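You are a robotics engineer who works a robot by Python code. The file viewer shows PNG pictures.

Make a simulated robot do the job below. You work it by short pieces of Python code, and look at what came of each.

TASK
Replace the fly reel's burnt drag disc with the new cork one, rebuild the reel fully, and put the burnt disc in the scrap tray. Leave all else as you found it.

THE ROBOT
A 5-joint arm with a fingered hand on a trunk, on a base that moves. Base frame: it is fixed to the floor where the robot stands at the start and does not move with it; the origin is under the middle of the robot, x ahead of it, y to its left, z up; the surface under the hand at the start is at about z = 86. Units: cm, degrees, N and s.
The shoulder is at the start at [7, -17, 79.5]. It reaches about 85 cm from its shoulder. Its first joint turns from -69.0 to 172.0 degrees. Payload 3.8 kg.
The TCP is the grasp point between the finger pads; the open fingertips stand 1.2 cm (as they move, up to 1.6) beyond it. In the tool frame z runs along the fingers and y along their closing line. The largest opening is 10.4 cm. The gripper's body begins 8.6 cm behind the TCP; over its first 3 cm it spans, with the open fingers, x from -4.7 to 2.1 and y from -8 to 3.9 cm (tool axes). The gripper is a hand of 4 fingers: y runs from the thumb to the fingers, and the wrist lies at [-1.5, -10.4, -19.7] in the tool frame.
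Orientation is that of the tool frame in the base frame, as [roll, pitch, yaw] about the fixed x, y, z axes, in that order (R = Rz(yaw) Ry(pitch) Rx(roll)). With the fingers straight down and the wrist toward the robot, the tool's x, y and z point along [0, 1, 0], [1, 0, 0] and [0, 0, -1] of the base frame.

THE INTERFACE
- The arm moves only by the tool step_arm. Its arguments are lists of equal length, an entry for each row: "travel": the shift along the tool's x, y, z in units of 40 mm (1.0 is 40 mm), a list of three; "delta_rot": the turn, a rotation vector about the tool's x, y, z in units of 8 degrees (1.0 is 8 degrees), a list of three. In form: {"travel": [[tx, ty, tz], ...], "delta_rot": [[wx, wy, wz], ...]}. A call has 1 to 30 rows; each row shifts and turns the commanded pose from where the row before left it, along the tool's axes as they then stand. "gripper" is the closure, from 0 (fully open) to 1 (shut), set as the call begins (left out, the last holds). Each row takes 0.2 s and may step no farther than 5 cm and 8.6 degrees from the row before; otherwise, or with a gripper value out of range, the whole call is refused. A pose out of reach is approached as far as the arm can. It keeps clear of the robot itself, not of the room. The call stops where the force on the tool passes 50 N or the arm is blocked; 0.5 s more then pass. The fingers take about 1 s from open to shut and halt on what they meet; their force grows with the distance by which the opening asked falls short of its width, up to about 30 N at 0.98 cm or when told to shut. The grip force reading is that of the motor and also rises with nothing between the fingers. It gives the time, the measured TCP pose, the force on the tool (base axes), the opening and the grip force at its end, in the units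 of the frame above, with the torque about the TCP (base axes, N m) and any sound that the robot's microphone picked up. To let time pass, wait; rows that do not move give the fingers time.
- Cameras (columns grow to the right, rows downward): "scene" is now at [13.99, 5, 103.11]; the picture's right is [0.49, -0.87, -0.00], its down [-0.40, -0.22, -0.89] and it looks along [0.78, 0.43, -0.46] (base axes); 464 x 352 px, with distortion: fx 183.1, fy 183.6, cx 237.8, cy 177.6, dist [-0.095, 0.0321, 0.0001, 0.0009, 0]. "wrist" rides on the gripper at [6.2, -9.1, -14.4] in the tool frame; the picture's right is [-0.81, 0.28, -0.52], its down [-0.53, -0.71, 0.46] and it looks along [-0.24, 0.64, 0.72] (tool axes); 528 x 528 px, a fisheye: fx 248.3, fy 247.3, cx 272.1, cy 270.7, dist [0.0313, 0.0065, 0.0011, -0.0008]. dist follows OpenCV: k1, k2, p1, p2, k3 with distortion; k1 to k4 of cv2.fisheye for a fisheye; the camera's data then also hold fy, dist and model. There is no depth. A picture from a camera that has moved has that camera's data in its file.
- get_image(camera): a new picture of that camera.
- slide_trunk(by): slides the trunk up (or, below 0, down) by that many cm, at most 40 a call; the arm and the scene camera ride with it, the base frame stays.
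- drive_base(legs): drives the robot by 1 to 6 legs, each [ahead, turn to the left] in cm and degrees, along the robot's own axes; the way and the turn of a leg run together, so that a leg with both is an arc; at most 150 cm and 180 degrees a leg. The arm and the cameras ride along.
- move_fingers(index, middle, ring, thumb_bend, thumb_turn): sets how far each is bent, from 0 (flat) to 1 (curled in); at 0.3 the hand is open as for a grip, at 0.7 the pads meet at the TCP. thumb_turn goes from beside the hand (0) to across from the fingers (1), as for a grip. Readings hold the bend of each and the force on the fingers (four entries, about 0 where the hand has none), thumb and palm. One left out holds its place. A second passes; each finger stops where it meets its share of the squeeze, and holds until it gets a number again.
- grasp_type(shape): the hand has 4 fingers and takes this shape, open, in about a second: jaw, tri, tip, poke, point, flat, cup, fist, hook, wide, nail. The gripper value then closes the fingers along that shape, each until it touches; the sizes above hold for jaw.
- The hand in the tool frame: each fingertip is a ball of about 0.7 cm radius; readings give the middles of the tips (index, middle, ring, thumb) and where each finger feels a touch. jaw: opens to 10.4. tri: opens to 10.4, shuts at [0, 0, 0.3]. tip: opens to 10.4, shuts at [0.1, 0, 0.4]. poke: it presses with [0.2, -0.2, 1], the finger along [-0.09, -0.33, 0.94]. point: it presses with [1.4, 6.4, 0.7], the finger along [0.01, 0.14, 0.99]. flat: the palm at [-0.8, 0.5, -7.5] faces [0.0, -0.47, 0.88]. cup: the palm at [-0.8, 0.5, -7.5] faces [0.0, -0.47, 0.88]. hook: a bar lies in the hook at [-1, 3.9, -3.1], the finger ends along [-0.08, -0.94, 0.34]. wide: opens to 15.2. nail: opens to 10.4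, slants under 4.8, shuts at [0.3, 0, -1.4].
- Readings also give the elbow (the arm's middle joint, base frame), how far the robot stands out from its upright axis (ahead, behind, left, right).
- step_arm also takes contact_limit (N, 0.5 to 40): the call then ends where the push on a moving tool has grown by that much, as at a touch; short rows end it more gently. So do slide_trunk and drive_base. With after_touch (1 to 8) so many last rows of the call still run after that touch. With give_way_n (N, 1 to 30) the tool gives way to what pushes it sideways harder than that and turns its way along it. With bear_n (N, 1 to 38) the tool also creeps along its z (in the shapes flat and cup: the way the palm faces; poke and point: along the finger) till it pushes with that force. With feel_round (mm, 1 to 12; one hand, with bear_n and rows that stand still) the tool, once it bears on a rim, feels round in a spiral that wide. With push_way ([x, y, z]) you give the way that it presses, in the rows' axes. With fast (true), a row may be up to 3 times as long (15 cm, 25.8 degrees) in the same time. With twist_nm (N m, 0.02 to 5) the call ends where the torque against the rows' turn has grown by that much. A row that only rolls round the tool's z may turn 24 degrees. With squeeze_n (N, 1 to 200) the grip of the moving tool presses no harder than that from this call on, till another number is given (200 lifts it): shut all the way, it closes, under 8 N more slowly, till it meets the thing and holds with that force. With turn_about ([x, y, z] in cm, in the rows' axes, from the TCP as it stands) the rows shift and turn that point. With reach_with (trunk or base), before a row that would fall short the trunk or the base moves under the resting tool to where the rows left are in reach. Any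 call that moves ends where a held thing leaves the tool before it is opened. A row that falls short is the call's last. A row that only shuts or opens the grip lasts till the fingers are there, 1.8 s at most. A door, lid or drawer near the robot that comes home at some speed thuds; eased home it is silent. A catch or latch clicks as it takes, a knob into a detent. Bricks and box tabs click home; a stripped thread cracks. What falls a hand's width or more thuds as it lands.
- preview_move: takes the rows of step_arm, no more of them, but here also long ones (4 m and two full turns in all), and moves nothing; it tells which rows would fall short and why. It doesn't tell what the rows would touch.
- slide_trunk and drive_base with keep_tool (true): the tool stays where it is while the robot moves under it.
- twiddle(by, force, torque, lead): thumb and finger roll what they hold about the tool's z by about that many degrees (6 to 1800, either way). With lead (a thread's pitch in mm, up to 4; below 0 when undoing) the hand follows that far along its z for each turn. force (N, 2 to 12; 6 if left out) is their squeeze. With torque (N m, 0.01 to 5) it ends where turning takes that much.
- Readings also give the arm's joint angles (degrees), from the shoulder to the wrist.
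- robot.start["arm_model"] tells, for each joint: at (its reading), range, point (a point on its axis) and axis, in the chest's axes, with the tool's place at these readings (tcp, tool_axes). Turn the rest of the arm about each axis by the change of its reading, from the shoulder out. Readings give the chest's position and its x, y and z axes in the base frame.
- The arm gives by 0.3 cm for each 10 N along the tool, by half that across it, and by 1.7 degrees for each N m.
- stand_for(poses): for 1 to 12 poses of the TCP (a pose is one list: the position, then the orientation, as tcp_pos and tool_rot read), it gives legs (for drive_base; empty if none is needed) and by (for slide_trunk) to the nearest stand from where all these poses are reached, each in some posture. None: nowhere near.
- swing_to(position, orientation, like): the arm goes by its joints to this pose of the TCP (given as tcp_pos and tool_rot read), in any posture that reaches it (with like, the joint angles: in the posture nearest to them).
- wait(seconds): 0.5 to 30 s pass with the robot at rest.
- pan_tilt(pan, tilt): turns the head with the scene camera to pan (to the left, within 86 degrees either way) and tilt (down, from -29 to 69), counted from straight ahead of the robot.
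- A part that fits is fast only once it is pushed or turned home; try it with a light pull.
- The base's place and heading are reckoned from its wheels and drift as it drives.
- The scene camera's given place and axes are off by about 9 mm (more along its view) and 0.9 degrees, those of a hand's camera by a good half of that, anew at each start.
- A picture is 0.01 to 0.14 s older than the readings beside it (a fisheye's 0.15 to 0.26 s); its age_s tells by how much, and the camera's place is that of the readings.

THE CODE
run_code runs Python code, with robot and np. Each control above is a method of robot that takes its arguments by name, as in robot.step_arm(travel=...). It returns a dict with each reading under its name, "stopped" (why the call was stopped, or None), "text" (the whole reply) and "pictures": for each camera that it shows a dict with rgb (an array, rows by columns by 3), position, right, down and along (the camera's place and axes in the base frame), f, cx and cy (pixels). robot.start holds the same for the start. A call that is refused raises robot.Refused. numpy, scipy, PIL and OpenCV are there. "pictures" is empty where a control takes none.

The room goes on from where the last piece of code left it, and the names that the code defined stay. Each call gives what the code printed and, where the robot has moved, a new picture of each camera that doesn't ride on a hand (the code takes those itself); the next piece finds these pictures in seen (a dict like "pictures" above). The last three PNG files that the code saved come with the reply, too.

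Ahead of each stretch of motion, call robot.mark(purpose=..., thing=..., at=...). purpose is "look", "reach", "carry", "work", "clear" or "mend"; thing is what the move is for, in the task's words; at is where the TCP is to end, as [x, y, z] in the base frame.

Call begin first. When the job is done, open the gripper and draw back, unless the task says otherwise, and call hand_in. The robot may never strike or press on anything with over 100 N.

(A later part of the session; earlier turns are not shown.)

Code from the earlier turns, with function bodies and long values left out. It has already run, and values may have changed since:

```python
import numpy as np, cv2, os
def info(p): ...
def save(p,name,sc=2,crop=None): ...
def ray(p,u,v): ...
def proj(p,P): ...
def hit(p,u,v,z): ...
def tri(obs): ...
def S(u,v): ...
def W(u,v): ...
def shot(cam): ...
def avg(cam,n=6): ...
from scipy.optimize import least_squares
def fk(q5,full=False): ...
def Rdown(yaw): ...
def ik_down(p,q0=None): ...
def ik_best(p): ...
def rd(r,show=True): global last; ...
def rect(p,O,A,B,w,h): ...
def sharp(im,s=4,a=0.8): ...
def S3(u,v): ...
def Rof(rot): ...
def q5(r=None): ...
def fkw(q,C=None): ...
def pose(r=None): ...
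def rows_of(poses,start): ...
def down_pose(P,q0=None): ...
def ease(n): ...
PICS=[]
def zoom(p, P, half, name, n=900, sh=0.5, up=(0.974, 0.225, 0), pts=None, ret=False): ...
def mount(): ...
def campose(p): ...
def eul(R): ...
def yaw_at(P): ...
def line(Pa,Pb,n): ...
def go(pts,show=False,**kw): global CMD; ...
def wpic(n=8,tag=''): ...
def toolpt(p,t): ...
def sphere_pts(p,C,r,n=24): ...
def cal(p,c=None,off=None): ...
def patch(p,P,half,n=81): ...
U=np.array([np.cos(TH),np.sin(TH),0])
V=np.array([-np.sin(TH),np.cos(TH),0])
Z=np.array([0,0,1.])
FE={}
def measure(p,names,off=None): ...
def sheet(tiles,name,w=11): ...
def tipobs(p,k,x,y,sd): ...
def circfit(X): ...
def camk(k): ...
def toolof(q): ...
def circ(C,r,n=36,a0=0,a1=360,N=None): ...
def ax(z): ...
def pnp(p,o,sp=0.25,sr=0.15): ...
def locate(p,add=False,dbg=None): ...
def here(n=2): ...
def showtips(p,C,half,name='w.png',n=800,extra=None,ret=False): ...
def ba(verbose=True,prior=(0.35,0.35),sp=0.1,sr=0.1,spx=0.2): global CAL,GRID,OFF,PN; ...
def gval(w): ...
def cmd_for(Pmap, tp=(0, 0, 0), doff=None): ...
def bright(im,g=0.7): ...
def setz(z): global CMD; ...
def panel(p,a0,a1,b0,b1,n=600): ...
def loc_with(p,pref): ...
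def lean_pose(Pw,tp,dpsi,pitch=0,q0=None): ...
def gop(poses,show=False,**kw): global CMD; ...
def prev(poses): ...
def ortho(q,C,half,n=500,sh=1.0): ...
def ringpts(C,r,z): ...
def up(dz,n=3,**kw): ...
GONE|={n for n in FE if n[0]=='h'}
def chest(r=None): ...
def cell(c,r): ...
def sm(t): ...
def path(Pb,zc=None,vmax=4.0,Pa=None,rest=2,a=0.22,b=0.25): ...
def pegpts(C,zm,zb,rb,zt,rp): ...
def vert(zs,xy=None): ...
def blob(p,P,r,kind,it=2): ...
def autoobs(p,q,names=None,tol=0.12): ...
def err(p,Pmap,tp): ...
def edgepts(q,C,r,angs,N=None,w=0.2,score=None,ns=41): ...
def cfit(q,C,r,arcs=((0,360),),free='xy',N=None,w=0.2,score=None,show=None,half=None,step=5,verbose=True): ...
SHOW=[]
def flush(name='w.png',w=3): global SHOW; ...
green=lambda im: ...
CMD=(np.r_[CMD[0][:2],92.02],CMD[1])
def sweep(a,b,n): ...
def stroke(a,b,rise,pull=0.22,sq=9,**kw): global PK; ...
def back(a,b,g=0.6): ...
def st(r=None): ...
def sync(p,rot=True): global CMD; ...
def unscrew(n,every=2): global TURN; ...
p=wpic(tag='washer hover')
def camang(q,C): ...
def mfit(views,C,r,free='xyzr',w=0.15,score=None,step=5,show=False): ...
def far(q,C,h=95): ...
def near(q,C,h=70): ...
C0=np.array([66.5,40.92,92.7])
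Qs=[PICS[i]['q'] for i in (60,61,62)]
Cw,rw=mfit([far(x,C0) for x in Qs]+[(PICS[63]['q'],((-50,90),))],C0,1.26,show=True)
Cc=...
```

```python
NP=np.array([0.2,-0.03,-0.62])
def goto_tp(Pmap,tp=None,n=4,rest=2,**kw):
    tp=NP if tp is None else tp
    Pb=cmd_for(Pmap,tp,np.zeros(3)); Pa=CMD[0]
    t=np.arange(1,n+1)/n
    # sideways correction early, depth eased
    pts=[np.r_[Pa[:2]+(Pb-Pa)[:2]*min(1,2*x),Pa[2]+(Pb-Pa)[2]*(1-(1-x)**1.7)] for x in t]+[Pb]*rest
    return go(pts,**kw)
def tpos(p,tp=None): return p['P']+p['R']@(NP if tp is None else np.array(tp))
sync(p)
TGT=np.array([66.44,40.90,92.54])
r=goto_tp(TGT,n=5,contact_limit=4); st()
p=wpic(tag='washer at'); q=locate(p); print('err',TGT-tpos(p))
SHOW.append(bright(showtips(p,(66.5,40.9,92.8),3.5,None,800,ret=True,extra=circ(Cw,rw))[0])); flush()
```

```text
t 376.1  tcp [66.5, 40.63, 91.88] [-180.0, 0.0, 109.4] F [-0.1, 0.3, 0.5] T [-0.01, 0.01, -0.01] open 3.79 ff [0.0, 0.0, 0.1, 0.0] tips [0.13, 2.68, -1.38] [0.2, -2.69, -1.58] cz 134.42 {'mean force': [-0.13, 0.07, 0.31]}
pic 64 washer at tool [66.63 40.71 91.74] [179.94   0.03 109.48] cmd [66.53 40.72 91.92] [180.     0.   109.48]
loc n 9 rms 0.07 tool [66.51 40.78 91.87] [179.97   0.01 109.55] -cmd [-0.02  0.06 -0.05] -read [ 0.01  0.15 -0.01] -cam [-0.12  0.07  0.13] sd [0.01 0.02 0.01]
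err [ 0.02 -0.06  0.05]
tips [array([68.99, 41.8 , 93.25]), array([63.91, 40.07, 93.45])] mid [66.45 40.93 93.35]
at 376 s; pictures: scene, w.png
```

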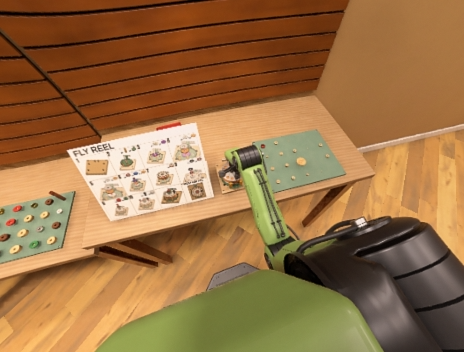

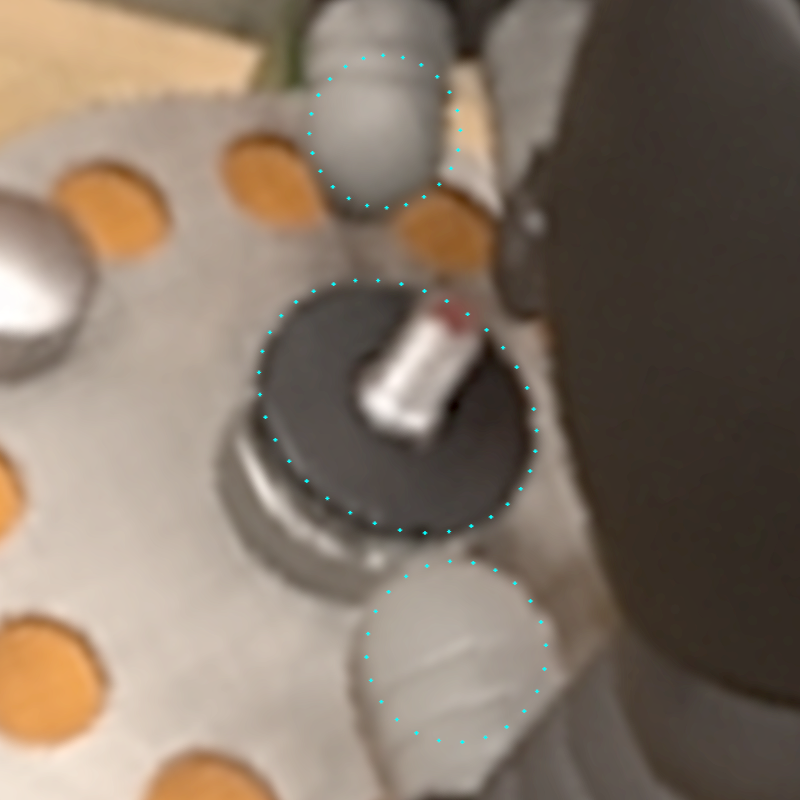

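```python
r=go(here(3),gripper=1.0,squeeze_n=5); st()
p=wpic(tag='washer gripped'); q=locate(p)
SHOW.append(bright(showtips(p,(66.5,40.9,92.8),3,None,800,ret=True,extra=circ(Cw,rw))[0])); flush()
```

```text
t 378.1  tcp [66.52, 40.64, 91.93] [-180.0, 0.0, 109.4] F [-0.4, 1.3, 1.2] T [0.02, -0.02, 0.0] open 2.0 ff [5.1, 0.0, 0.0, 4.5] tips [0.24, 1.63, -1.35] [0.23, -1.92, -1.48] cz 134.42 {'mean force': [0.44, 0.47, 0.61], 'touch': [[0.0, 1.22, -0.7], None, None, [-0.08, -1.34, -0.77]]}
pic 65 washer gripped tool [66.65 40.72 91.79] [179.94   0.04 109.48] cmd [66.53 40.72 91.92] [180.     0.   109.48]
loc n 9 rms 0.08 tool [66.53 40.75 91.91] [179.95   0.03 109.53] -cmd [-0.    0.03 -0.01] -read [ 0.01  0.11 -0.02] -cam [-0.12  0.03  0.12] sd [0.01 0.02 0.01]
tips [array([67.99, 41.52, 93.26]), array([64.64, 40.33, 93.39])] mid [66.31 40.92 93.33]
at 378 s; pictures: scene, w.png
```

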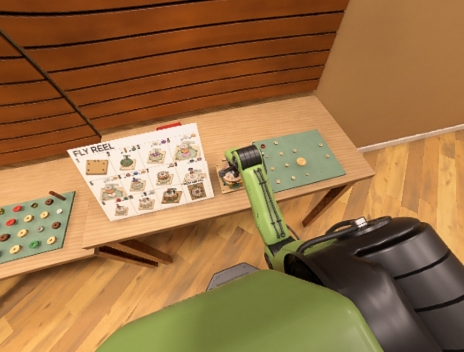

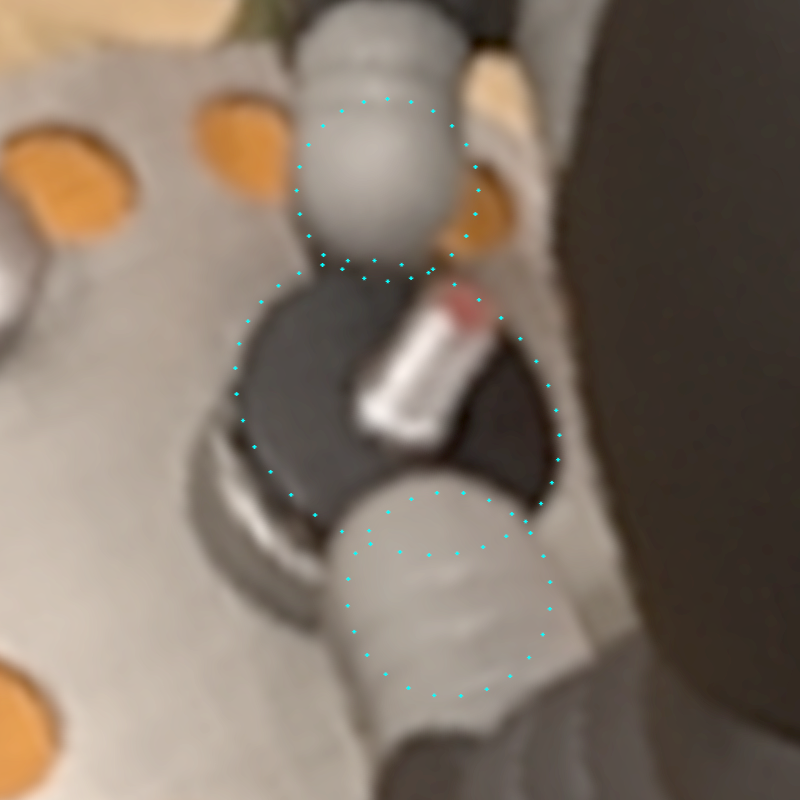

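```python
for k in ('p13','p12','p22','p21','p41'):
    P=np.r_[FE[k][0][:2],87.2]; print(k,FE[k][0],down_pose(P)[1:])
for uv in ((88,18),(89.5,22),(89,20)):
    P=uv[0]*U+uv[1]*V; 
    print(uv,P,[down_pose(np.r_[P[:2],z])[1] for z in (88,92,98)])
robot.mark(purpose="carry",thing="washer",at=list(np.r_[FE['p13'][0][:2],87.3]))
z0=CMD[0][2]
r=go(vert([z0+d for d in (0.3,0.8,1.5,2.3,3.0,3.4,3.4,3.4)]),contact_limit=2.5); st()
p=wpic(tag='washer lifted'); q=locate(p)
Cg=tpos(p,[0.15,-0.05,-0.9])
C,_,N=cfit(q,Cg,1.29,arcs=((30,140),(250,340)),free='xy',show=True); print('in tool',p['R'].T@(C-p['P']))
SHOW.append(bright(showtips(p,Cg-[0,0,1],4,None,500,ret=True)[0])); flush()
```

```text
p13 [84.29 20.03 87.55] (np.float64(2.432007489239737e-14), np.float64(71.0589348495978))
p12 [77.64 18.51 87.55] (np.float64(7.192686578958029e-14), np.float64(66.45654938133812))
p22 [79.16 11.88 87.55] (np.float64(3.9692857861392616e-14), np.float64(54.063778516230386))
p21 [72.52 10.34 87.88] (np.float64(4.719371812361019e-11), np.float64(45.70278746818737))
p41 [75.55 -2.94 87.56] (np.float64(6.084777744200504e-13), np.float64(15.344653424790659))
(88, 18) [81.89 36.91  0.  ] [np.float64(3.186671538561259e-14), np.float64(5.7817743297614564e-15), np.float64(9.372837190091832e-12)]
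(89.5, 22) [82.47 41.14  0.  ] [np.float64(7.150548228877751e-14), np.float64(2.2942843340024307e-14), np.float64(1.3500751703422514e-11)]
(89, 20) [82.43 39.08  0.  ] [np.float64(3.42929386914821e-14), np.float64(3.94738419791468e-14), np.float64(1.5278089430662312e-11)]
t 380.2  tcp [66.52, 40.74, 95.31] [-180.0, -0.1, 109.4] F [0.1, -0.1, 0.5] T [-0.02, 0.01, -0.02] open 1.98 ff [5.4, 0.0, 0.1, 5.5] tips [0.24, 1.63, -1.35] [0.23, -1.92, -1.48] cz 134.42 {'mean force': [0.12, 0.27, 0.26], 'touch': [[0.02, 1.22, -0.8], None, None, [-0.12, -1.28, -0.79]]}
pic 66 washer lifted tool [66.48 40.79 95.21] [-179.96    0.01  109.51] cmd [66.53 40.72 95.32] [180.    0.  109.5]
loc n 15 rms 0.08 tool [66.48 40.79 95.2 ] [179.93  -0.01 109.55] -cmd [-0.06  0.07 -0.12] -read [-0.04  0.05 -0.11] -cam [-0.   -0.   -0.02] sd [0.01 0.02 0.01]
circle [66.33 40.9  96.1 ] r 1.290 tilt [0. 0.] inl 33/40 rms 0.017
in tool [ 0.16 -0.1  -0.9 ]
tips [array([67.93, 41.56, 96.55]), array([64.59, 40.36, 96.68])] mid [66.26 40.96 96.61]
at 380 s; pictures: scene, w.png
```

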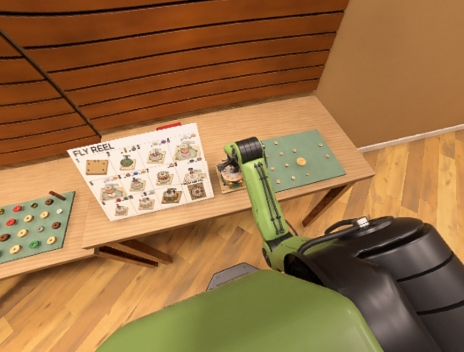

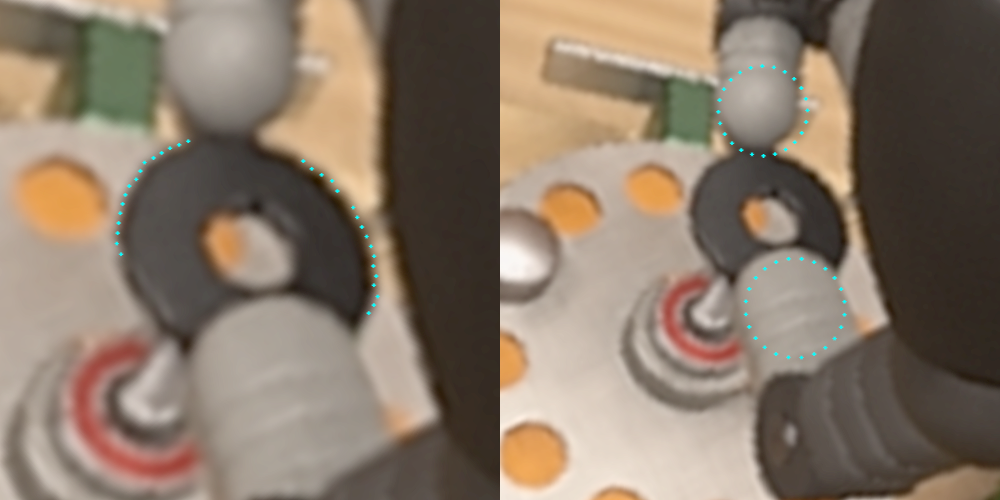

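```python
sync(p); HP=np.array([0.16,-0.1,-0.75])   # underside centre of the held part, tool frame
PEG=lambda k,z: np.r_[FE[k][0][:2],z]
Pb=cmd_for(PEG('p13',88.75),HP,np.array([-0.2,0.0,0]))
r=go(path(Pb,95.3)); st()
p=wpic(tag='washer over p13'); GONE.add('p13'); q=locate(p)
Cg=tpos(p,[0.16,-0.1,-0.9]); C,_,N=cfit(q,Cg,1.29,arcs=((10,110),(210,300)),free='xy',show=True); print('in tool',p['R'].T@(C-p['P']),'err',PEG('p13',88.75)-tpos(p,HP))
SHOW.append(bright(showtips(p,Cg-[0,0,1],3,None,500,ret=True,extra=np.vstack([circ(PEG('p13',87.83),0.77),circ(PEG('p13',87.0),0.77)]))[0])); flush()
```

```text
t 384.0  tcp [84.42, 19.75, 88.13] [-180.0, -0.1, 70.1] F [0.1, 0.0, 0.8] T [0.0, 0.0, 0.0] open 1.91 ff [5.9, 0.2, 0.0, 5.9] tips [0.29, 1.71, -1.34] [0.17, -1.87, -1.54] cz 134.42 {'mean force': [0.21, 0.06, -0.34], 'touch': [[-0.26, 1.24, -0.75], None, None, [-0.25, -1.29, -0.6]]}
pic 67 washer over p13 tool [84.38 19.72 88.26] [-179.98    0.03   70.04] cmd [84.53 19.85 88.  ] [180.     0.    70.43]
loc n 5 rms 0.10 tool [84.29 19.71 88.16] [179.95   0.1   70.  ] -cmd [-0.24 -0.13  0.16] -read [-0.13 -0.04  0.03] -cam [-0.09 -0.01 -0.1 ] sd [0.04 0.03 0.03]
circle [84.24 19.89 89.06] r 1.290 tilt [0. 0.] inl 29/38 rms 0.022
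in tool [ 0.15 -0.1  -0.9 ] err [ 0.04  0.13 -0.16]
tips [array([85.99, 19.4 , 89.5 ]), array([82.59, 20.51, 89.69])] mid [84.29 19.96 89.6 ]
at 384 s; pictures: scene, w.png
```

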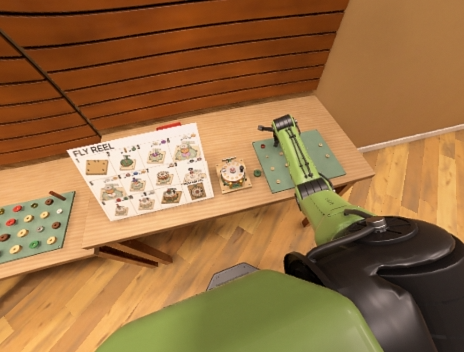

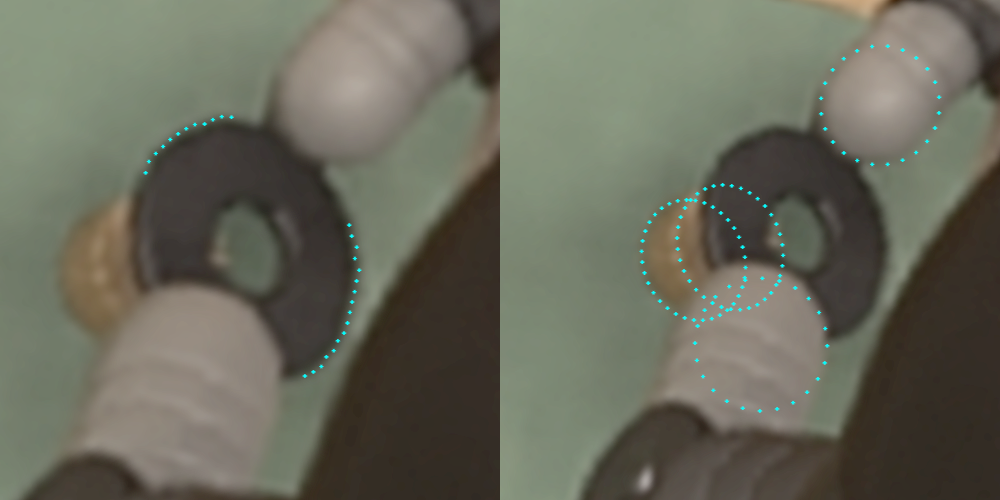

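```python
def lower(Pmap,tp,over=0.25,lim=1.5,step=0.16):
    """sideways correction first, then straight down by touch"""
    Pb=cmd_for(Pmap,tp,np.zeros(3)); z0=CMD[0][2]; z1=Pb[2]-over
    n=int(np.ceil((z0-z1)/step)); zs=z0+(z1-z0)*np.arange(1,n+1)/n
    r=go(vert(zs,Pb[:2]),contact_limit=lim); st(); return r
sync(p)
r=lower(PEG('p13',87.83),HP)
p=wpic(tag='washer on p13'); q=locate(p); print('held bottom at',tpos(p,HP))
SHOW.append(bright(showtips(p,PEG('p13',88),3,None,700,ret=True,extra=np.vstack([circ(PEG('p13',88.2),0.34)]))[0])); flush()
```

```text
t 385.8 STOP stopped in row 7: the force on the tool changed by as much as was asked; the commanded pose now lies on the row's line, as far along as the tool got tcp [84.51, 19.83, 87.39] [-179.9, -0.1, 70.6] F [-0.6, 0.6, -0.1] T [0.0, 0.02, -0.01] open 1.9 ff [6.1, 0.0, 0.1, 6.7] tips [0.29, 1.71, -1.34] [0.17, -1.87, -1.54] cz 134.42 {'touch': [[-0.1, 1.11, -0.82], None, None, [-0.13, -1.28, -0.93]]}
pic 68 washer on p13 tool [84.45 19.73 87.44] [179.94  -0.01  70.53] cmd [84.33 19.85 86.83] [180.     0.    70.99]
loc n 5 rms 0.06 tool [84.45 19.81 87.37] [179.94   0.02  70.59] -cmd [ 0.12 -0.04  0.54] -read [-0.06 -0.02 -0.02] -cam [ 0.    0.08 -0.07] sd [0.04 0.03 0.03]
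held bottom at [84.41 20.   88.12]
tips [array([86.16, 19.52, 88.71]), array([82.74, 20.59, 88.91])] mid [84.45 20.06 88.81]
at 386 s; pictures: scene, w.png
```

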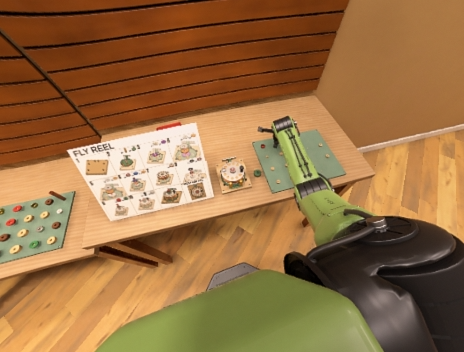

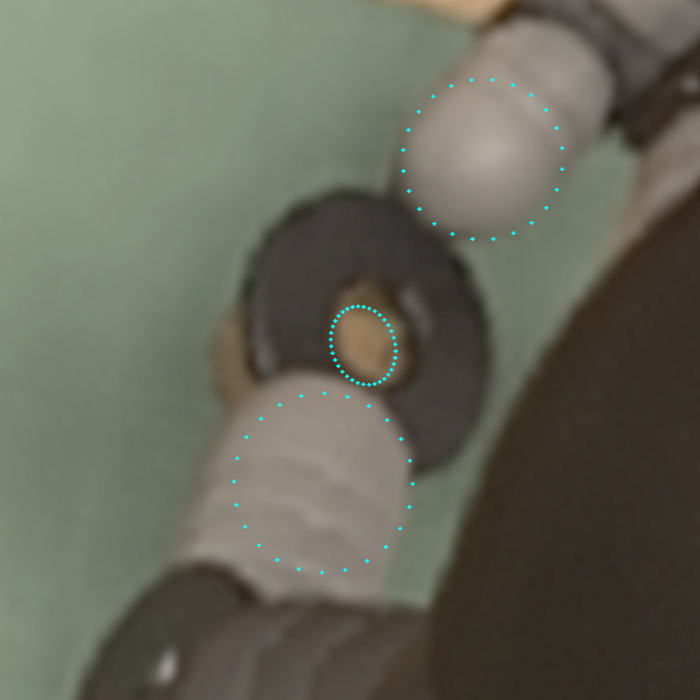

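```python
sync(p)
r=lower(PEG('p13',87.83),HP,over=0.2,lim=2.0,step=0.1)
p=wpic(tag='washer on p13'); q=locate(p); print('held bottom at',tpos(p,HP))
SHOW.append(bright(showtips(p,PEG('p13',88),3,None,700,ret=True,extra=np.vstack([circ(PEG('p13',88.2),0.34)]))[0])); flush()
```

```text
t 387.1 STOP stopped in row 4: the force on the tool changed by as much as was asked; the commanded pose now lies on the row's line, as far along as the tool got tcp [84.41, 19.91, 87.23] [-179.9, 0.3, 71.2] F [-0.6, 0.7, -0.1] T [-0.03, 0.02, 0.01] open 1.9 ff [6.1, 0.0, 0.0, 6.1] tips [0.29, 1.71, -1.34] [0.17, -1.87, -1.54] cz 134.41 {'touch': [[-0.05, 1.21, -0.84], None, None, [-0.06, -1.24, -0.78]]}
pic 69 washer on p13 tool [84.28 19.85 87.37] [179.89   0.37  71.1 ] cmd [84.33 19.85 86.88] [180.     0.    70.96]
loc n 5 rms 0.07 tool [84.31 19.79 87.18] [179.84   0.49  71.17] -cmd [-0.02 -0.05  0.3 ] -read [-0.1  -0.12 -0.05] -cam [ 0.03 -0.05 -0.19] sd [0.04 0.03 0.03]
held bottom at [84.26 19.98 87.93]
tips [array([86.02, 19.53, 88.52]), array([82.59, 20.57, 88.71])] mid [84.31 20.05 88.62]
at 387 s; pictures: scene, w.png
```

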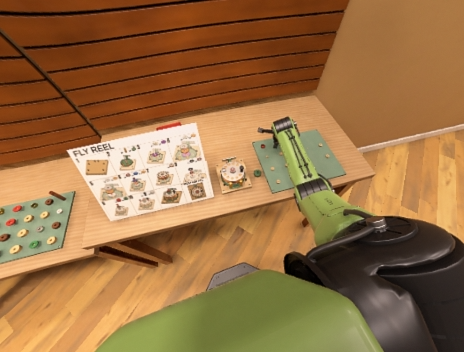

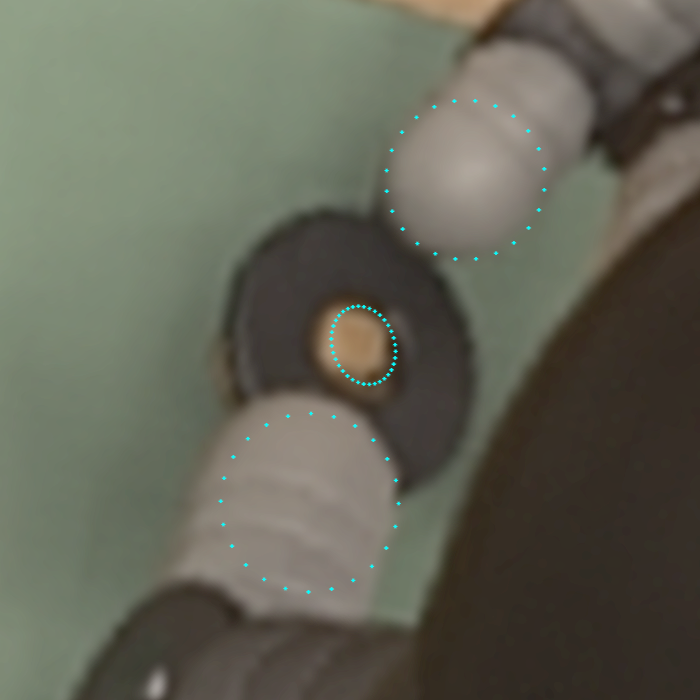

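```python
sync(p); PARK={'washer':('p13',p['P'].copy())}
robot.mark(purpose="clear",thing="washer",at=list(CMD[0]+[0,0,2]))
r=go(here(2),gripper=0.66); st()
robot.mark(purpose="reach",thing="upper bearing",at=[66.5,40.75,91.6])
Pb=cmd_for([66.46,40.9,95.2],NP,np.array([0.15,0,0]))
r=go(path(Pb,96.0)); st()
p=wpic(tag='bearing hover'); q=locate(p)
SHOW.append(bright(zoom(q,PEG('p13',88),3,None,600,ret=True)[0]))
SHOW.append(bright(showtips(p,(66.5,40.9,92.6),2.5,None,600,ret=True,extra=circ(np.array([66.46,40.9,92.67]),1.1))[0]))
SHOW.append(bright(zoom(PICS[67]['q'],(66.5,40.9,92.6),2.5,None,600,ret=True,pts=circ(np.array([66.46,40.9,92.67]),1.1))[0])); flush()
```

```text
t 388.0  tcp [84.39, 19.97, 87.42] [-179.9, 0.0, 70.5] F [-1.5, 0.5, -0.7] T [-0.03, -0.04, -0.04] open 3.06 ff [0.1, 0.0, 0.0, 0.0] tips [0.24, 2.26, -1.3] [0.26, -2.41, -1.36] cz 134.42 {}
t 391.5  tcp [66.49, 40.78, 94.66] [179.9, -0.1, 109.4] F [0.6, -0.1, -0.6] T [0.01, 0.02, 0.0] open 3.63 ff [0.0, 0.0, 0.0, 0.0] tips [0.25, 2.47, -1.38] [0.2, -2.65, -1.55] cz 134.42 {'mean force': [0.1, -0.15, -0.32]}
pic 70 bearing hover tool [66.55 40.8  94.75] [179.82  -0.17 109.42] cmd [66.41 40.72 94.58] [180.     0.   109.59]
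loc n 15 rms 0.07 tool [66.49 40.86 94.72] [179.81  -0.13 109.48] -cmd [0.09 0.14 0.14] -read [0.   0.08 0.06] -cam [-0.06  0.06 -0.04] sd [0.01 0.02 0.01]
tips [array([68.74, 41.92, 96.11]), array([63.93, 40.16, 96.26])] mid [66.33 41.04 96.18]
at 391 s; pictures: scene, w.png
```

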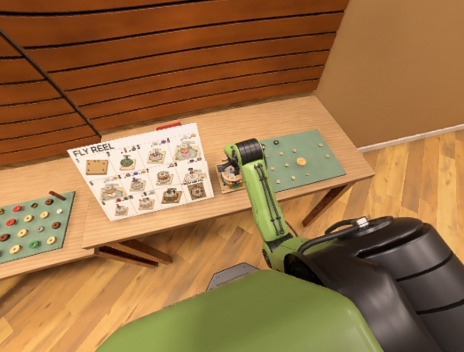

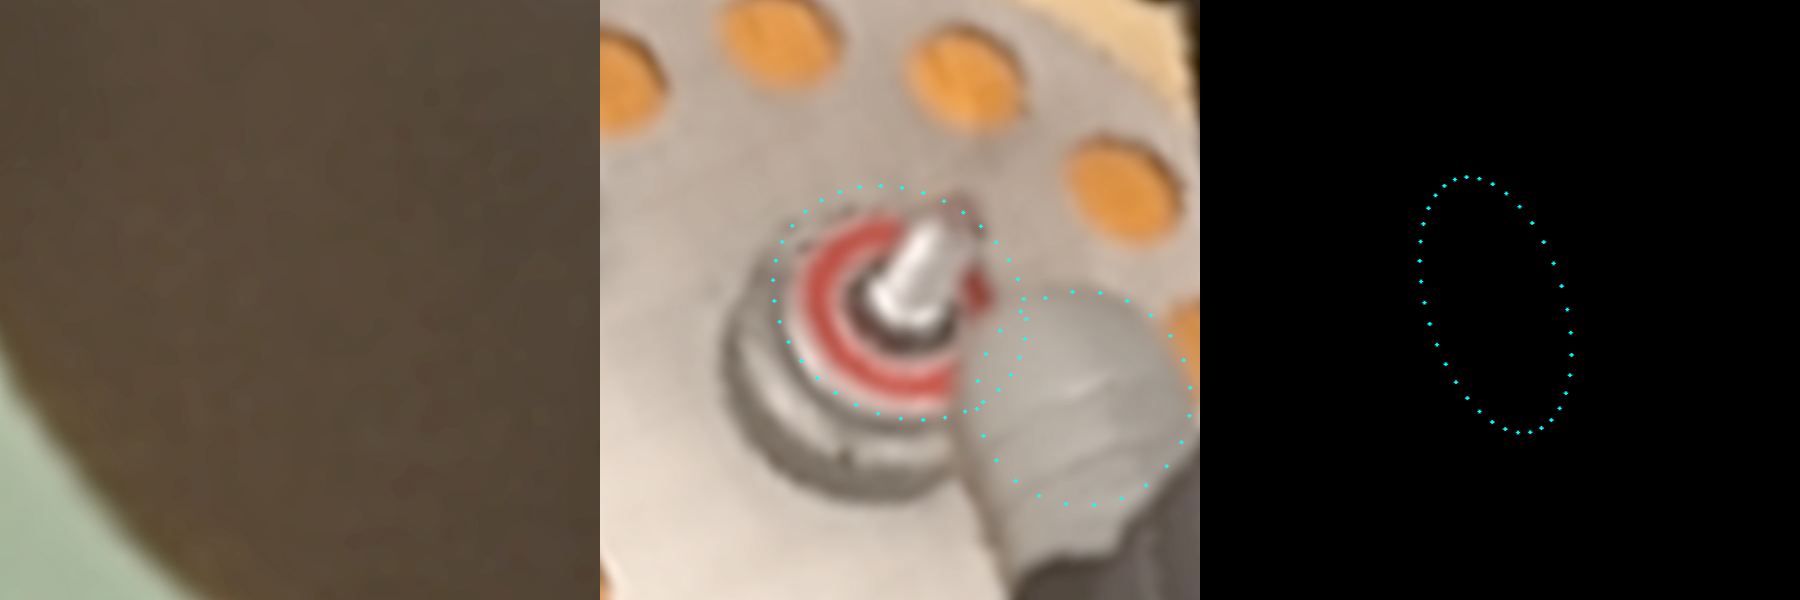

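```python
red=lambda im: im[...,0]-im[...,1]
Cr,rr,_=cfit(q,(66.46,40.9,92.62),0.85,arcs=((10,220),),free='xyr',w=0.12,score=red,show=True)
Ch,rh=mfit([near(x,C0,75) for x in Qs]+[(PICS[63]['q'],((90,200),))],(66.46,40.9,91.3),1.27,free='xyr',w=0.15,score=lambda im:-im.mean(-1),show=True)
flush('a.png',5)
for i in (57,60,61,70):
    qq=PICS[i]['q']
    pts=np.vstack([circ(np.r_[Ch[:2],z],r_) for z,r_ in ((92.1,rh),)])
    SHOW.append(bright(zoom(qq,(66.5,40.9,92.2),2,None,500,pts=pts,ret=True)[0]))
flush('b.png',4)
save(PICS[59],'c.png',5,(0,0,300,340))
```

```text
circle [66.43 40.88 92.62] r 0.849 tilt [0. 0.] inl 41/42 rms 0.021
mfit [66.48 40.89 91.3 ] r 1.251 inl 112/112 rms 0.015
at 391 s; pictures: b.png, c.png
```

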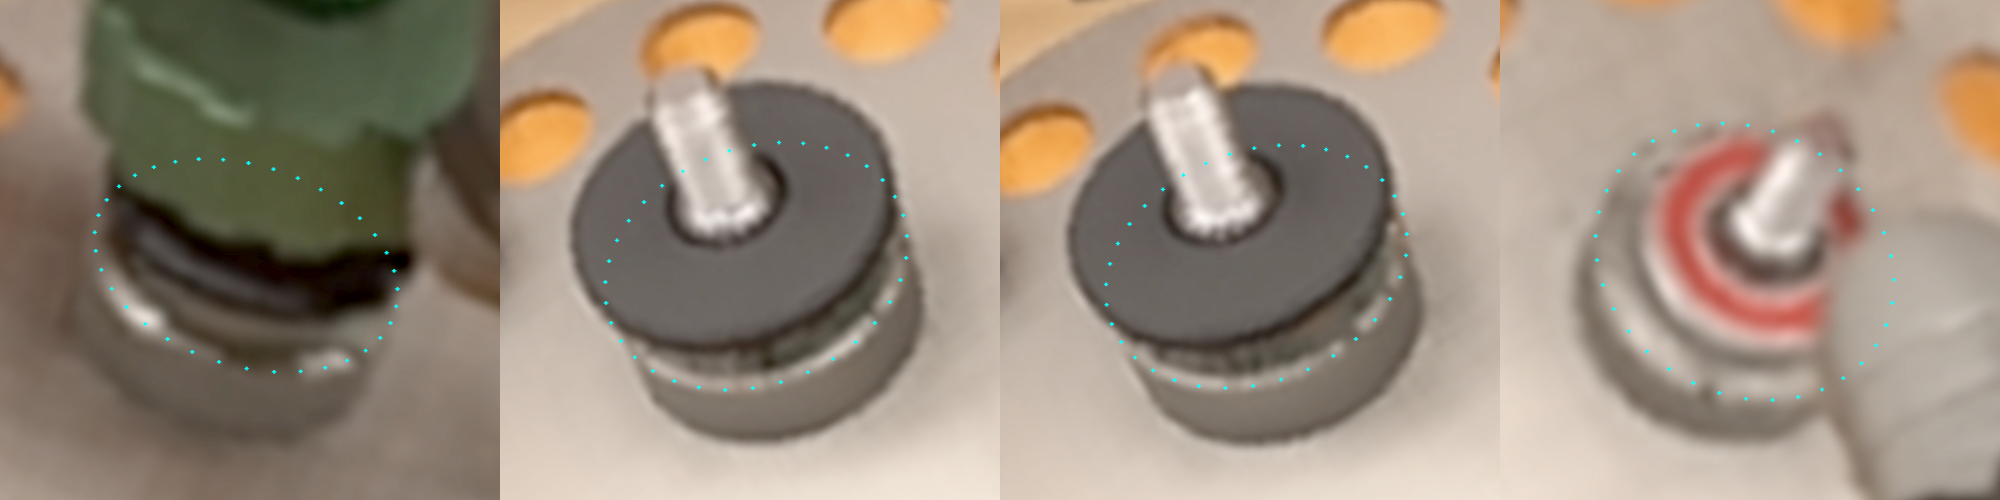

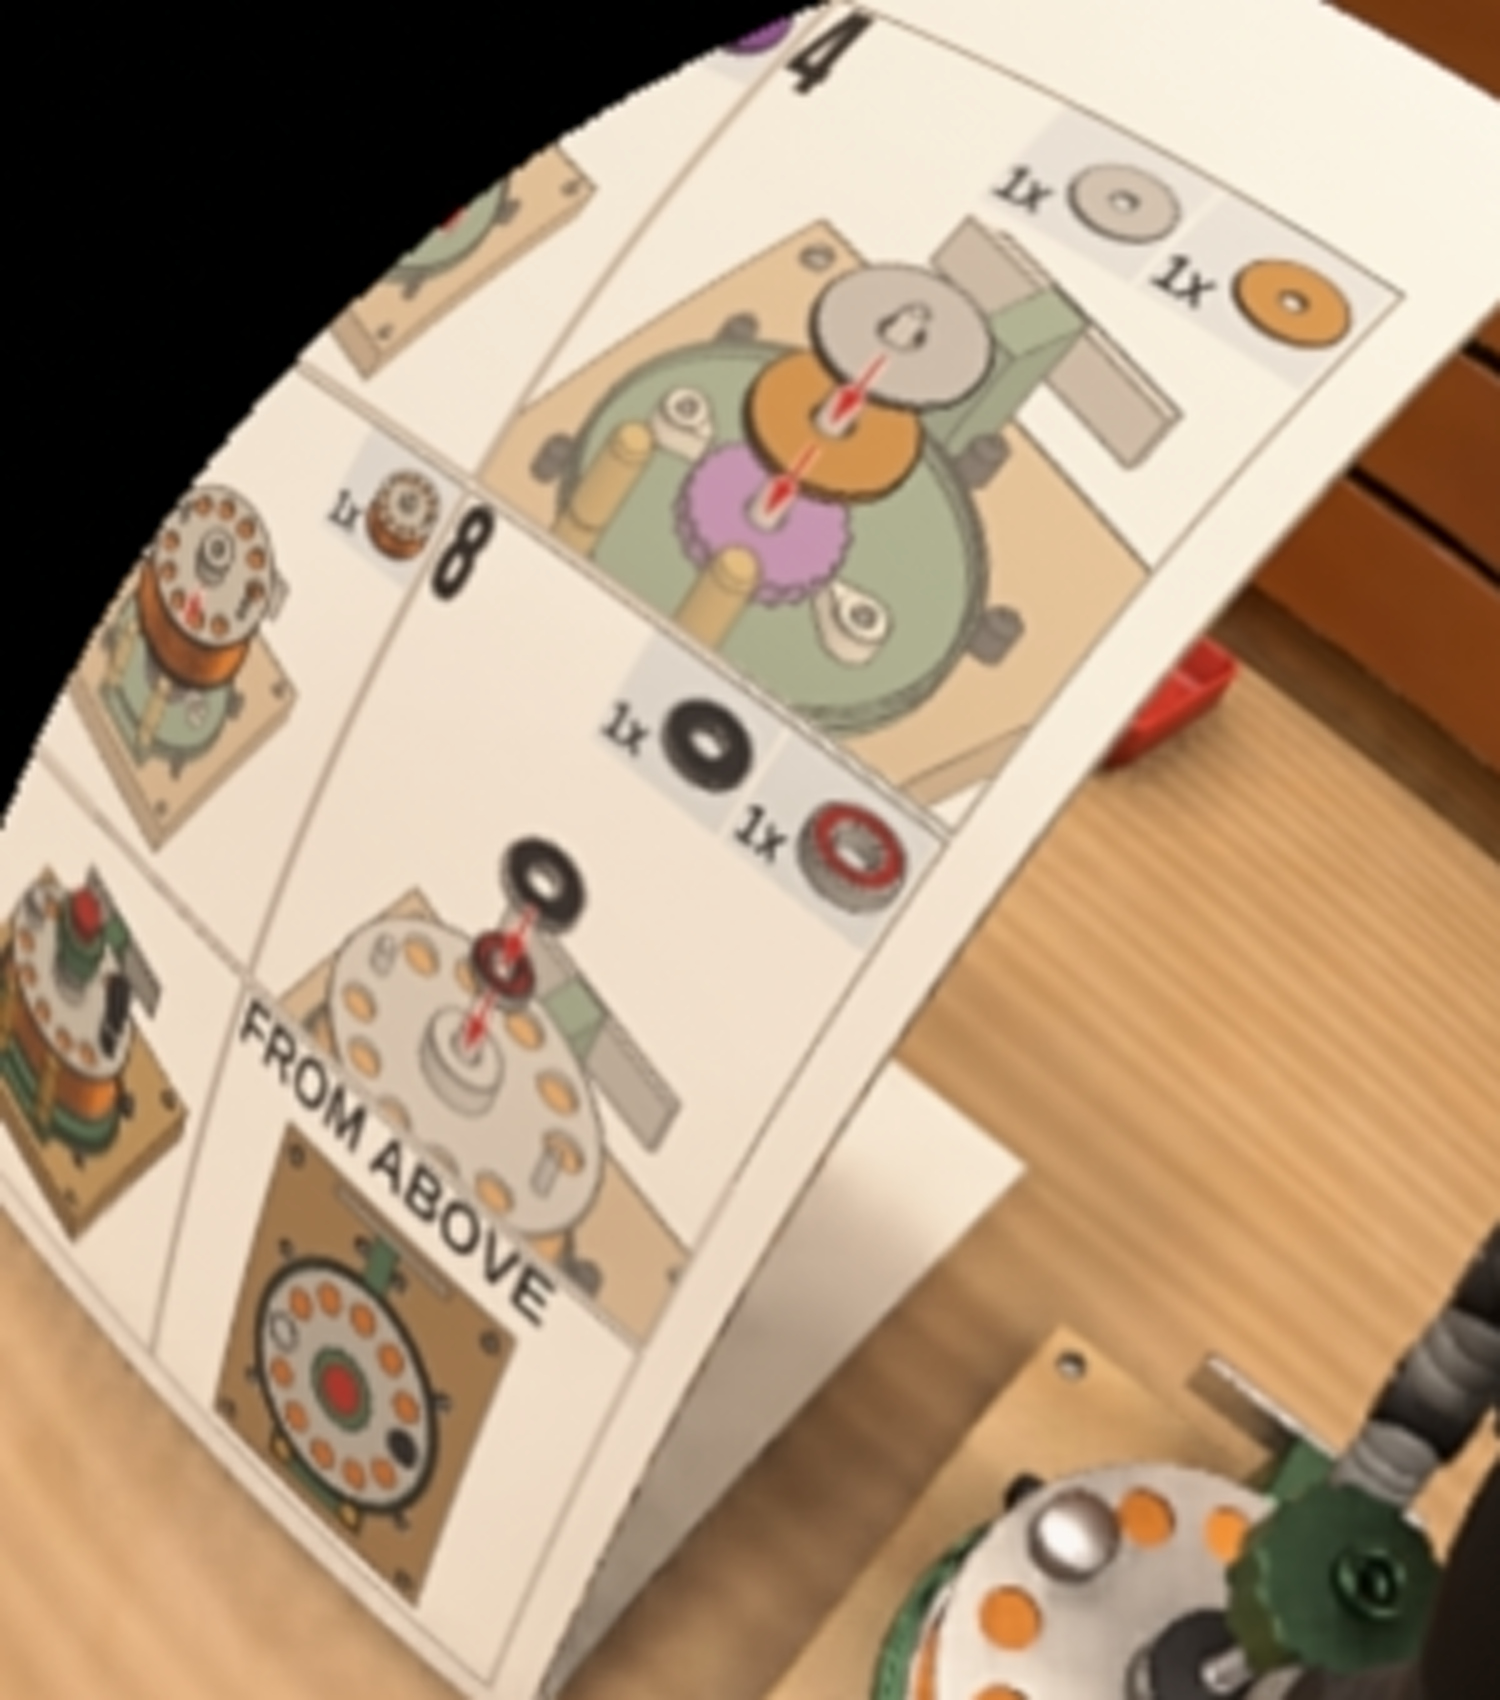

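```python
def touchinfo():
    t=last.get('touch'); 
    if t and t[0] and t[3]: print('touch width %.2f'%(t[0][1]-t[3][1]),'mid',np.round((np.array(t[0])+t[3])/2,2))
sync(p)
TGT=np.array([66.45,40.89,92.28])
r=goto_tp(TGT,n=5,contact_limit=4); st()
p=wpic(tag='bearing at'); q=locate(p); e=TGT-tpos(p); print('err',e)
if np.abs(e).max()<0.12:
    r=go(here(3),gripper=1.0,squeeze_n=6); st(); touchinfo()
    p=wpic(tag='bearing gripped'); q=locate(p)
SHOW.append(bright(showtips(p,(66.5,40.9,92.6),3,None,700,ret=True)[0])); flush()
```

```text
t 393.5  tcp [66.53, 40.7, 91.65] [179.9, 0.0, 109.3] F [0.7, 0.5, 0.1] T [0.0, 0.02, 0.0] open 3.63 ff [0.1, 0.0, 0.0, 0.0] tips [0.25, 2.47, -1.38] [0.2, -2.65, -1.55] cz 134.42 {'mean force': [-0.56, -0.5, 0.18]}
pic 71 bearing at tool [66.51 40.79 91.78] [179.75   0.05 109.35] cmd [66.54 40.71 91.66] [180.     0.   109.46]
loc n 9 rms 0.09 tool [66.52 40.73 91.67] [179.86  -0.06 109.38] -cmd [-0.03  0.02  0.01] -read [-0.01  0.03  0.02] -cam [ 0.01 -0.06 -0.11] sd [0.01 0.02 0.01]
err [ 0.03 -0.02 -0.01]
t 395.8  tcp [66.69, 40.83, 91.84] [179.8, 0.0, 109.3] F [3.7, 0.2, 3.2] T [-0.03, 0.01, -0.03] open 0.52 ff [6.8, 0.0, 0.0, 3.2] tips [0.4, 0.69, -1.5] [0.23, -1.12, -1.59] cz 134.42 {'mean force': [1.34, 0.17, 1.05], 'touch': [[-0.01, 0.18, -0.84], None, None, [0.11, -0.58, -1.06]]}
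touch width 0.76 mid [ 0.05 -0.2  -0.95]
pic 72 bearing gripped tool [66.81 40.74 91.82] [179.65  -0.03 109.39] cmd [66.54 40.71 91.66] [180.     0.   109.46]
loc n 9 rms 0.07 tool [66.65 40.77 91.78] [179.67  -0.07 109.34] -cmd [0.11 0.05 0.12] -read [-0.04 -0.06 -0.06] -cam [-0.16  0.03 -0.04] sd [0.01 0.02 0.01]
tips [array([67.17, 41.37, 93.29]), array([65.51, 40.61, 93.36])] mid [66.34 40.99 93.33]
at 396 s; pictures: scene, w.png
```

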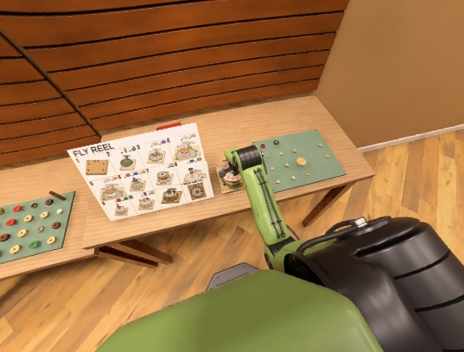

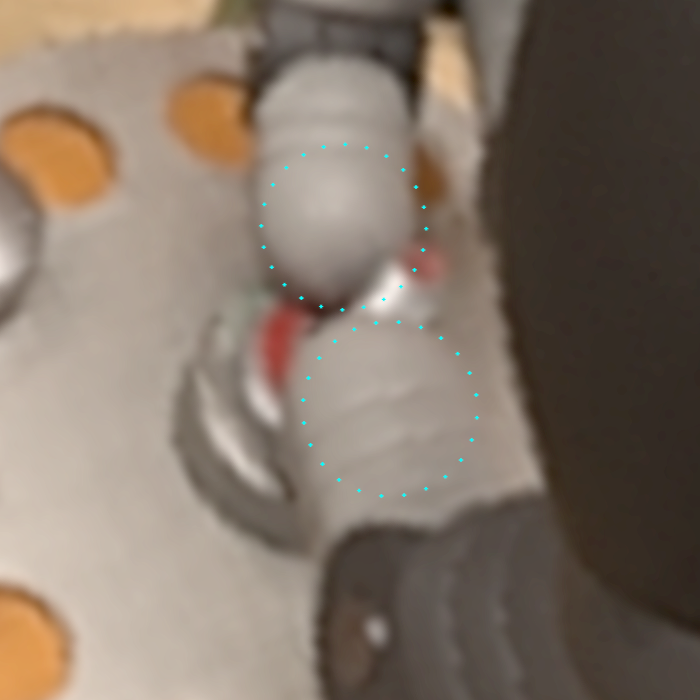

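```python
robot.mark(purpose="reach",thing="spool",at=[66.55,40.7,90.75])
r=go([CMD[0]+[0,0,0.2]]*3,gripper=0.63); st()
p=wpic(tag='reopened'); q=locate(p)
Ch2,rh2,_=cfit(q,(66.48,40.89,91.3),1.251,arcs=((90,200),),free='xy',w=0.15,score=lambda im:-im.mean(-1),show=True)
Cr,rr,_=cfit(q,(66.46,40.9,92.55),0.85,arcs=((0,150),),free='xy',w=0.12,score=red,show=True)
SHOW.append(bright(showtips(p,(66.5,40.9,92.6),3,None,500,ret=True)[0])); flush()
```

```text
t 396.9  tcp [66.65, 40.75, 91.91] [180.0, -0.1, 109.4] F [0.1, 0.0, 0.1] T [-0.03, 0.01, 0.03] open 3.64 ff [0.1, 0.0, 0.1, 0.0] tips [0.24, 2.58, -1.43] [0.23, -2.68, -1.4] cz 134.42 {'mean force': [-0.08, -0.11, 0.12]}
pic 73 reopened tool [66.51 40.89 91.86] [179.81  -0.1  109.46] cmd [66.54 40.71 91.86] [180.     0.   109.46]
loc n 9 rms 0.09 tool [66.5  40.78 91.85] [179.86  -0.1  109.4 ] -cmd [-0.04  0.07 -0.01] -read [-0.15  0.03 -0.06] -cam [-0.01 -0.1  -0.02] sd [0.01 0.02 0.01]
circle [66.36 40.82 91.3 ] r 1.251 tilt [0. 0.] inl 17/22 rms 0.021
circle [66.39 40.83 92.55] r 0.850 tilt [0. 0.] inl 29/30 rms 0.021
tips [array([68.86, 41.86, 93.28]), array([63.9 , 40.11, 93.24])] mid [66.38 40.99 93.26]
at 397 s; pictures: scene, w.png
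```

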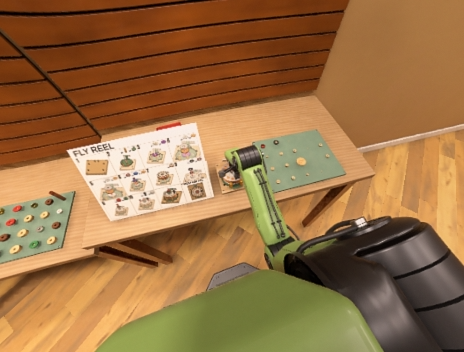

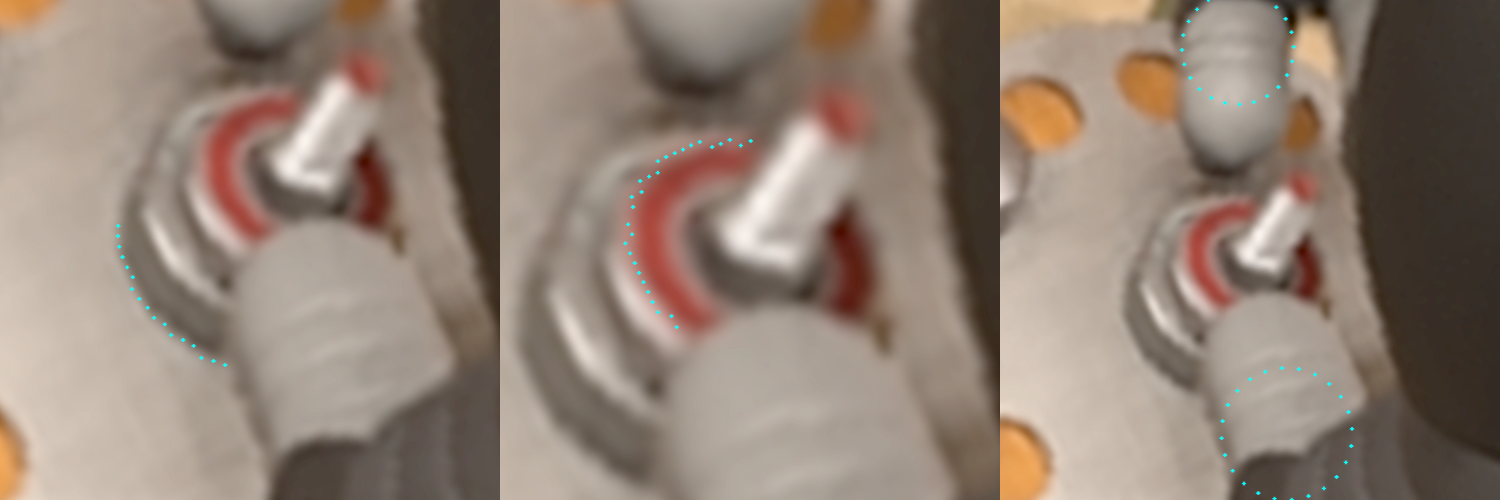

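```python
sync(p)
TGT=np.array([66.39,40.83,91.3])
r=lower(TGT,NP,over=0.3,lim=2.0,step=0.2)
p=wpic(tag='hub at'); q=locate(p); print('nail at',tpos(p))
SHOW.append(bright(showtips(p,(66.4,40.8,92),3.5,None,700,ret=True)[0])); flush()
```

```text
t 399.3 STOP stopped in row 8: the force on the tool changed by as much as was asked; the commanded pose now lies on the row's line, as far along as the tool got tcp [66.58, 40.46, 90.71] [180.0, 0.2, 109.4] F [-0.1, 0.4, 1.0] T [0.01, 0.01, -0.02] open 3.9 ff [0.2, 0.1, 0.4, 0.1] tips [0.07, 2.75, -1.36] [0.18, -2.71, -1.42] cz 134.41 {'touch': [[0.5, 2.28, -0.7], None, [-2.79, -0.92, -3.59], None]}
pic 74 hub at tool [66.48 40.48 90.72] [-179.95    0.27  109.41] cmd [66.48 40.65 90.38] [180.     0.   109.38]
loc n 9 rms 0.11 tool [66.56 40.52 90.64] [-179.96    0.29  109.51] -cmd [ 0.08 -0.13  0.26] -read [-0.02  0.06 -0.07] -cam [ 0.08  0.04 -0.08] sd [0.01 0.02 0.01]
nail at [66.47 40.7  91.26]
tips [array([69.13, 41.51, 92.  ]), array([63.95, 39.79, 92.06])] mid [66.54 40.65 92.03]
at 399 s; pictures: scene, w.png
```

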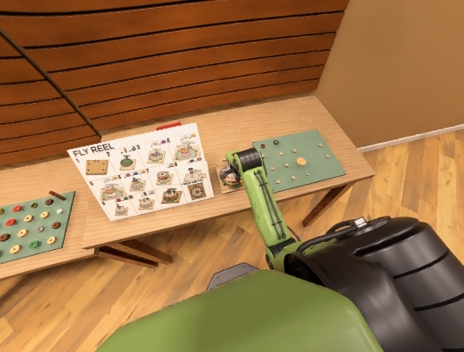

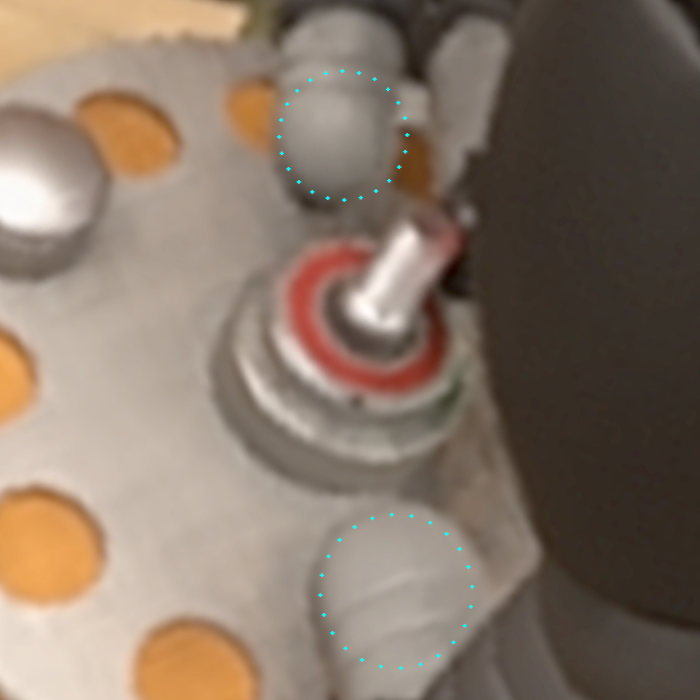

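```python
Ch2,rh2,_=cfit(q,(66.39,40.83,91.3),1.251,arcs=((95,215),),free='xy',w=0.15,score=lambda im:-im.mean(-1))
sync(p)
Pb=cmd_for([Ch2[0],Ch2[1],91.29],NP,np.zeros(3))
r=go([Pb]*4,gripper=1.0,squeeze_n=14); st(); touchinfo(); print(last['fingertips'])
p=wpic(tag='hub gripped'); q=locate(p); print('nail at',tpos(p))
SHOW.append(bright(showtips(p,(66.4,40.8,92),3.5,None,700,ret=True)[0])); flush()
```

```text
circle [66.36 40.79 91.3 ] r 1.251 tilt [0. 0.] inl 24/24 rms 0.017
t 400.6  tcp [66.41, 40.71, 90.71] [179.9, 0.0, 109.4] F [0.6, -1.0, -0.8] T [-0.02, 0.07, -0.03] open 2.05 ff [5.6, 0.4, 0.0, 4.5] tips [0.3, 1.71, -1.42] [0.2, -1.86, -1.49] cz 134.41 {'mean force': [0.3, -0.35, -0.07], 'touch': [[0.15, 1.25, -1.19], [-0.18, 0.0, -3.22], None, [0.09, -1.09, -1.22]]}
touch width 2.34 mid [ 0.12  0.08 -1.2 ]
[[0.3, 1.71, -1.42], [-0.82, -0.43, -4.85], [-2.46, -0.66, -5.64], [0.2, -1.86, -1.49]]
pic 75 hub gripped tool [66.39 40.75 90.81] [179.86   0.   109.42] cmd [66.46 40.61 90.67] [180.     0.   109.32]
loc n 9 rms 0.08 tool [66.45 40.73 90.75] [179.87  -0.09 109.38] -cmd [-0.01  0.12  0.08] -read [0.04 0.02 0.04] -cam [ 0.06 -0.03 -0.06] sd [0.01 0.02 0.01]
nail at [66.35 40.9  91.37]
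tips [array([67.96, 41.57, 92.17]), array([64.62, 40.29, 92.23])] mid [66.29 40.93 92.2 ]
at 401 s; pictures: scene, w.png
```

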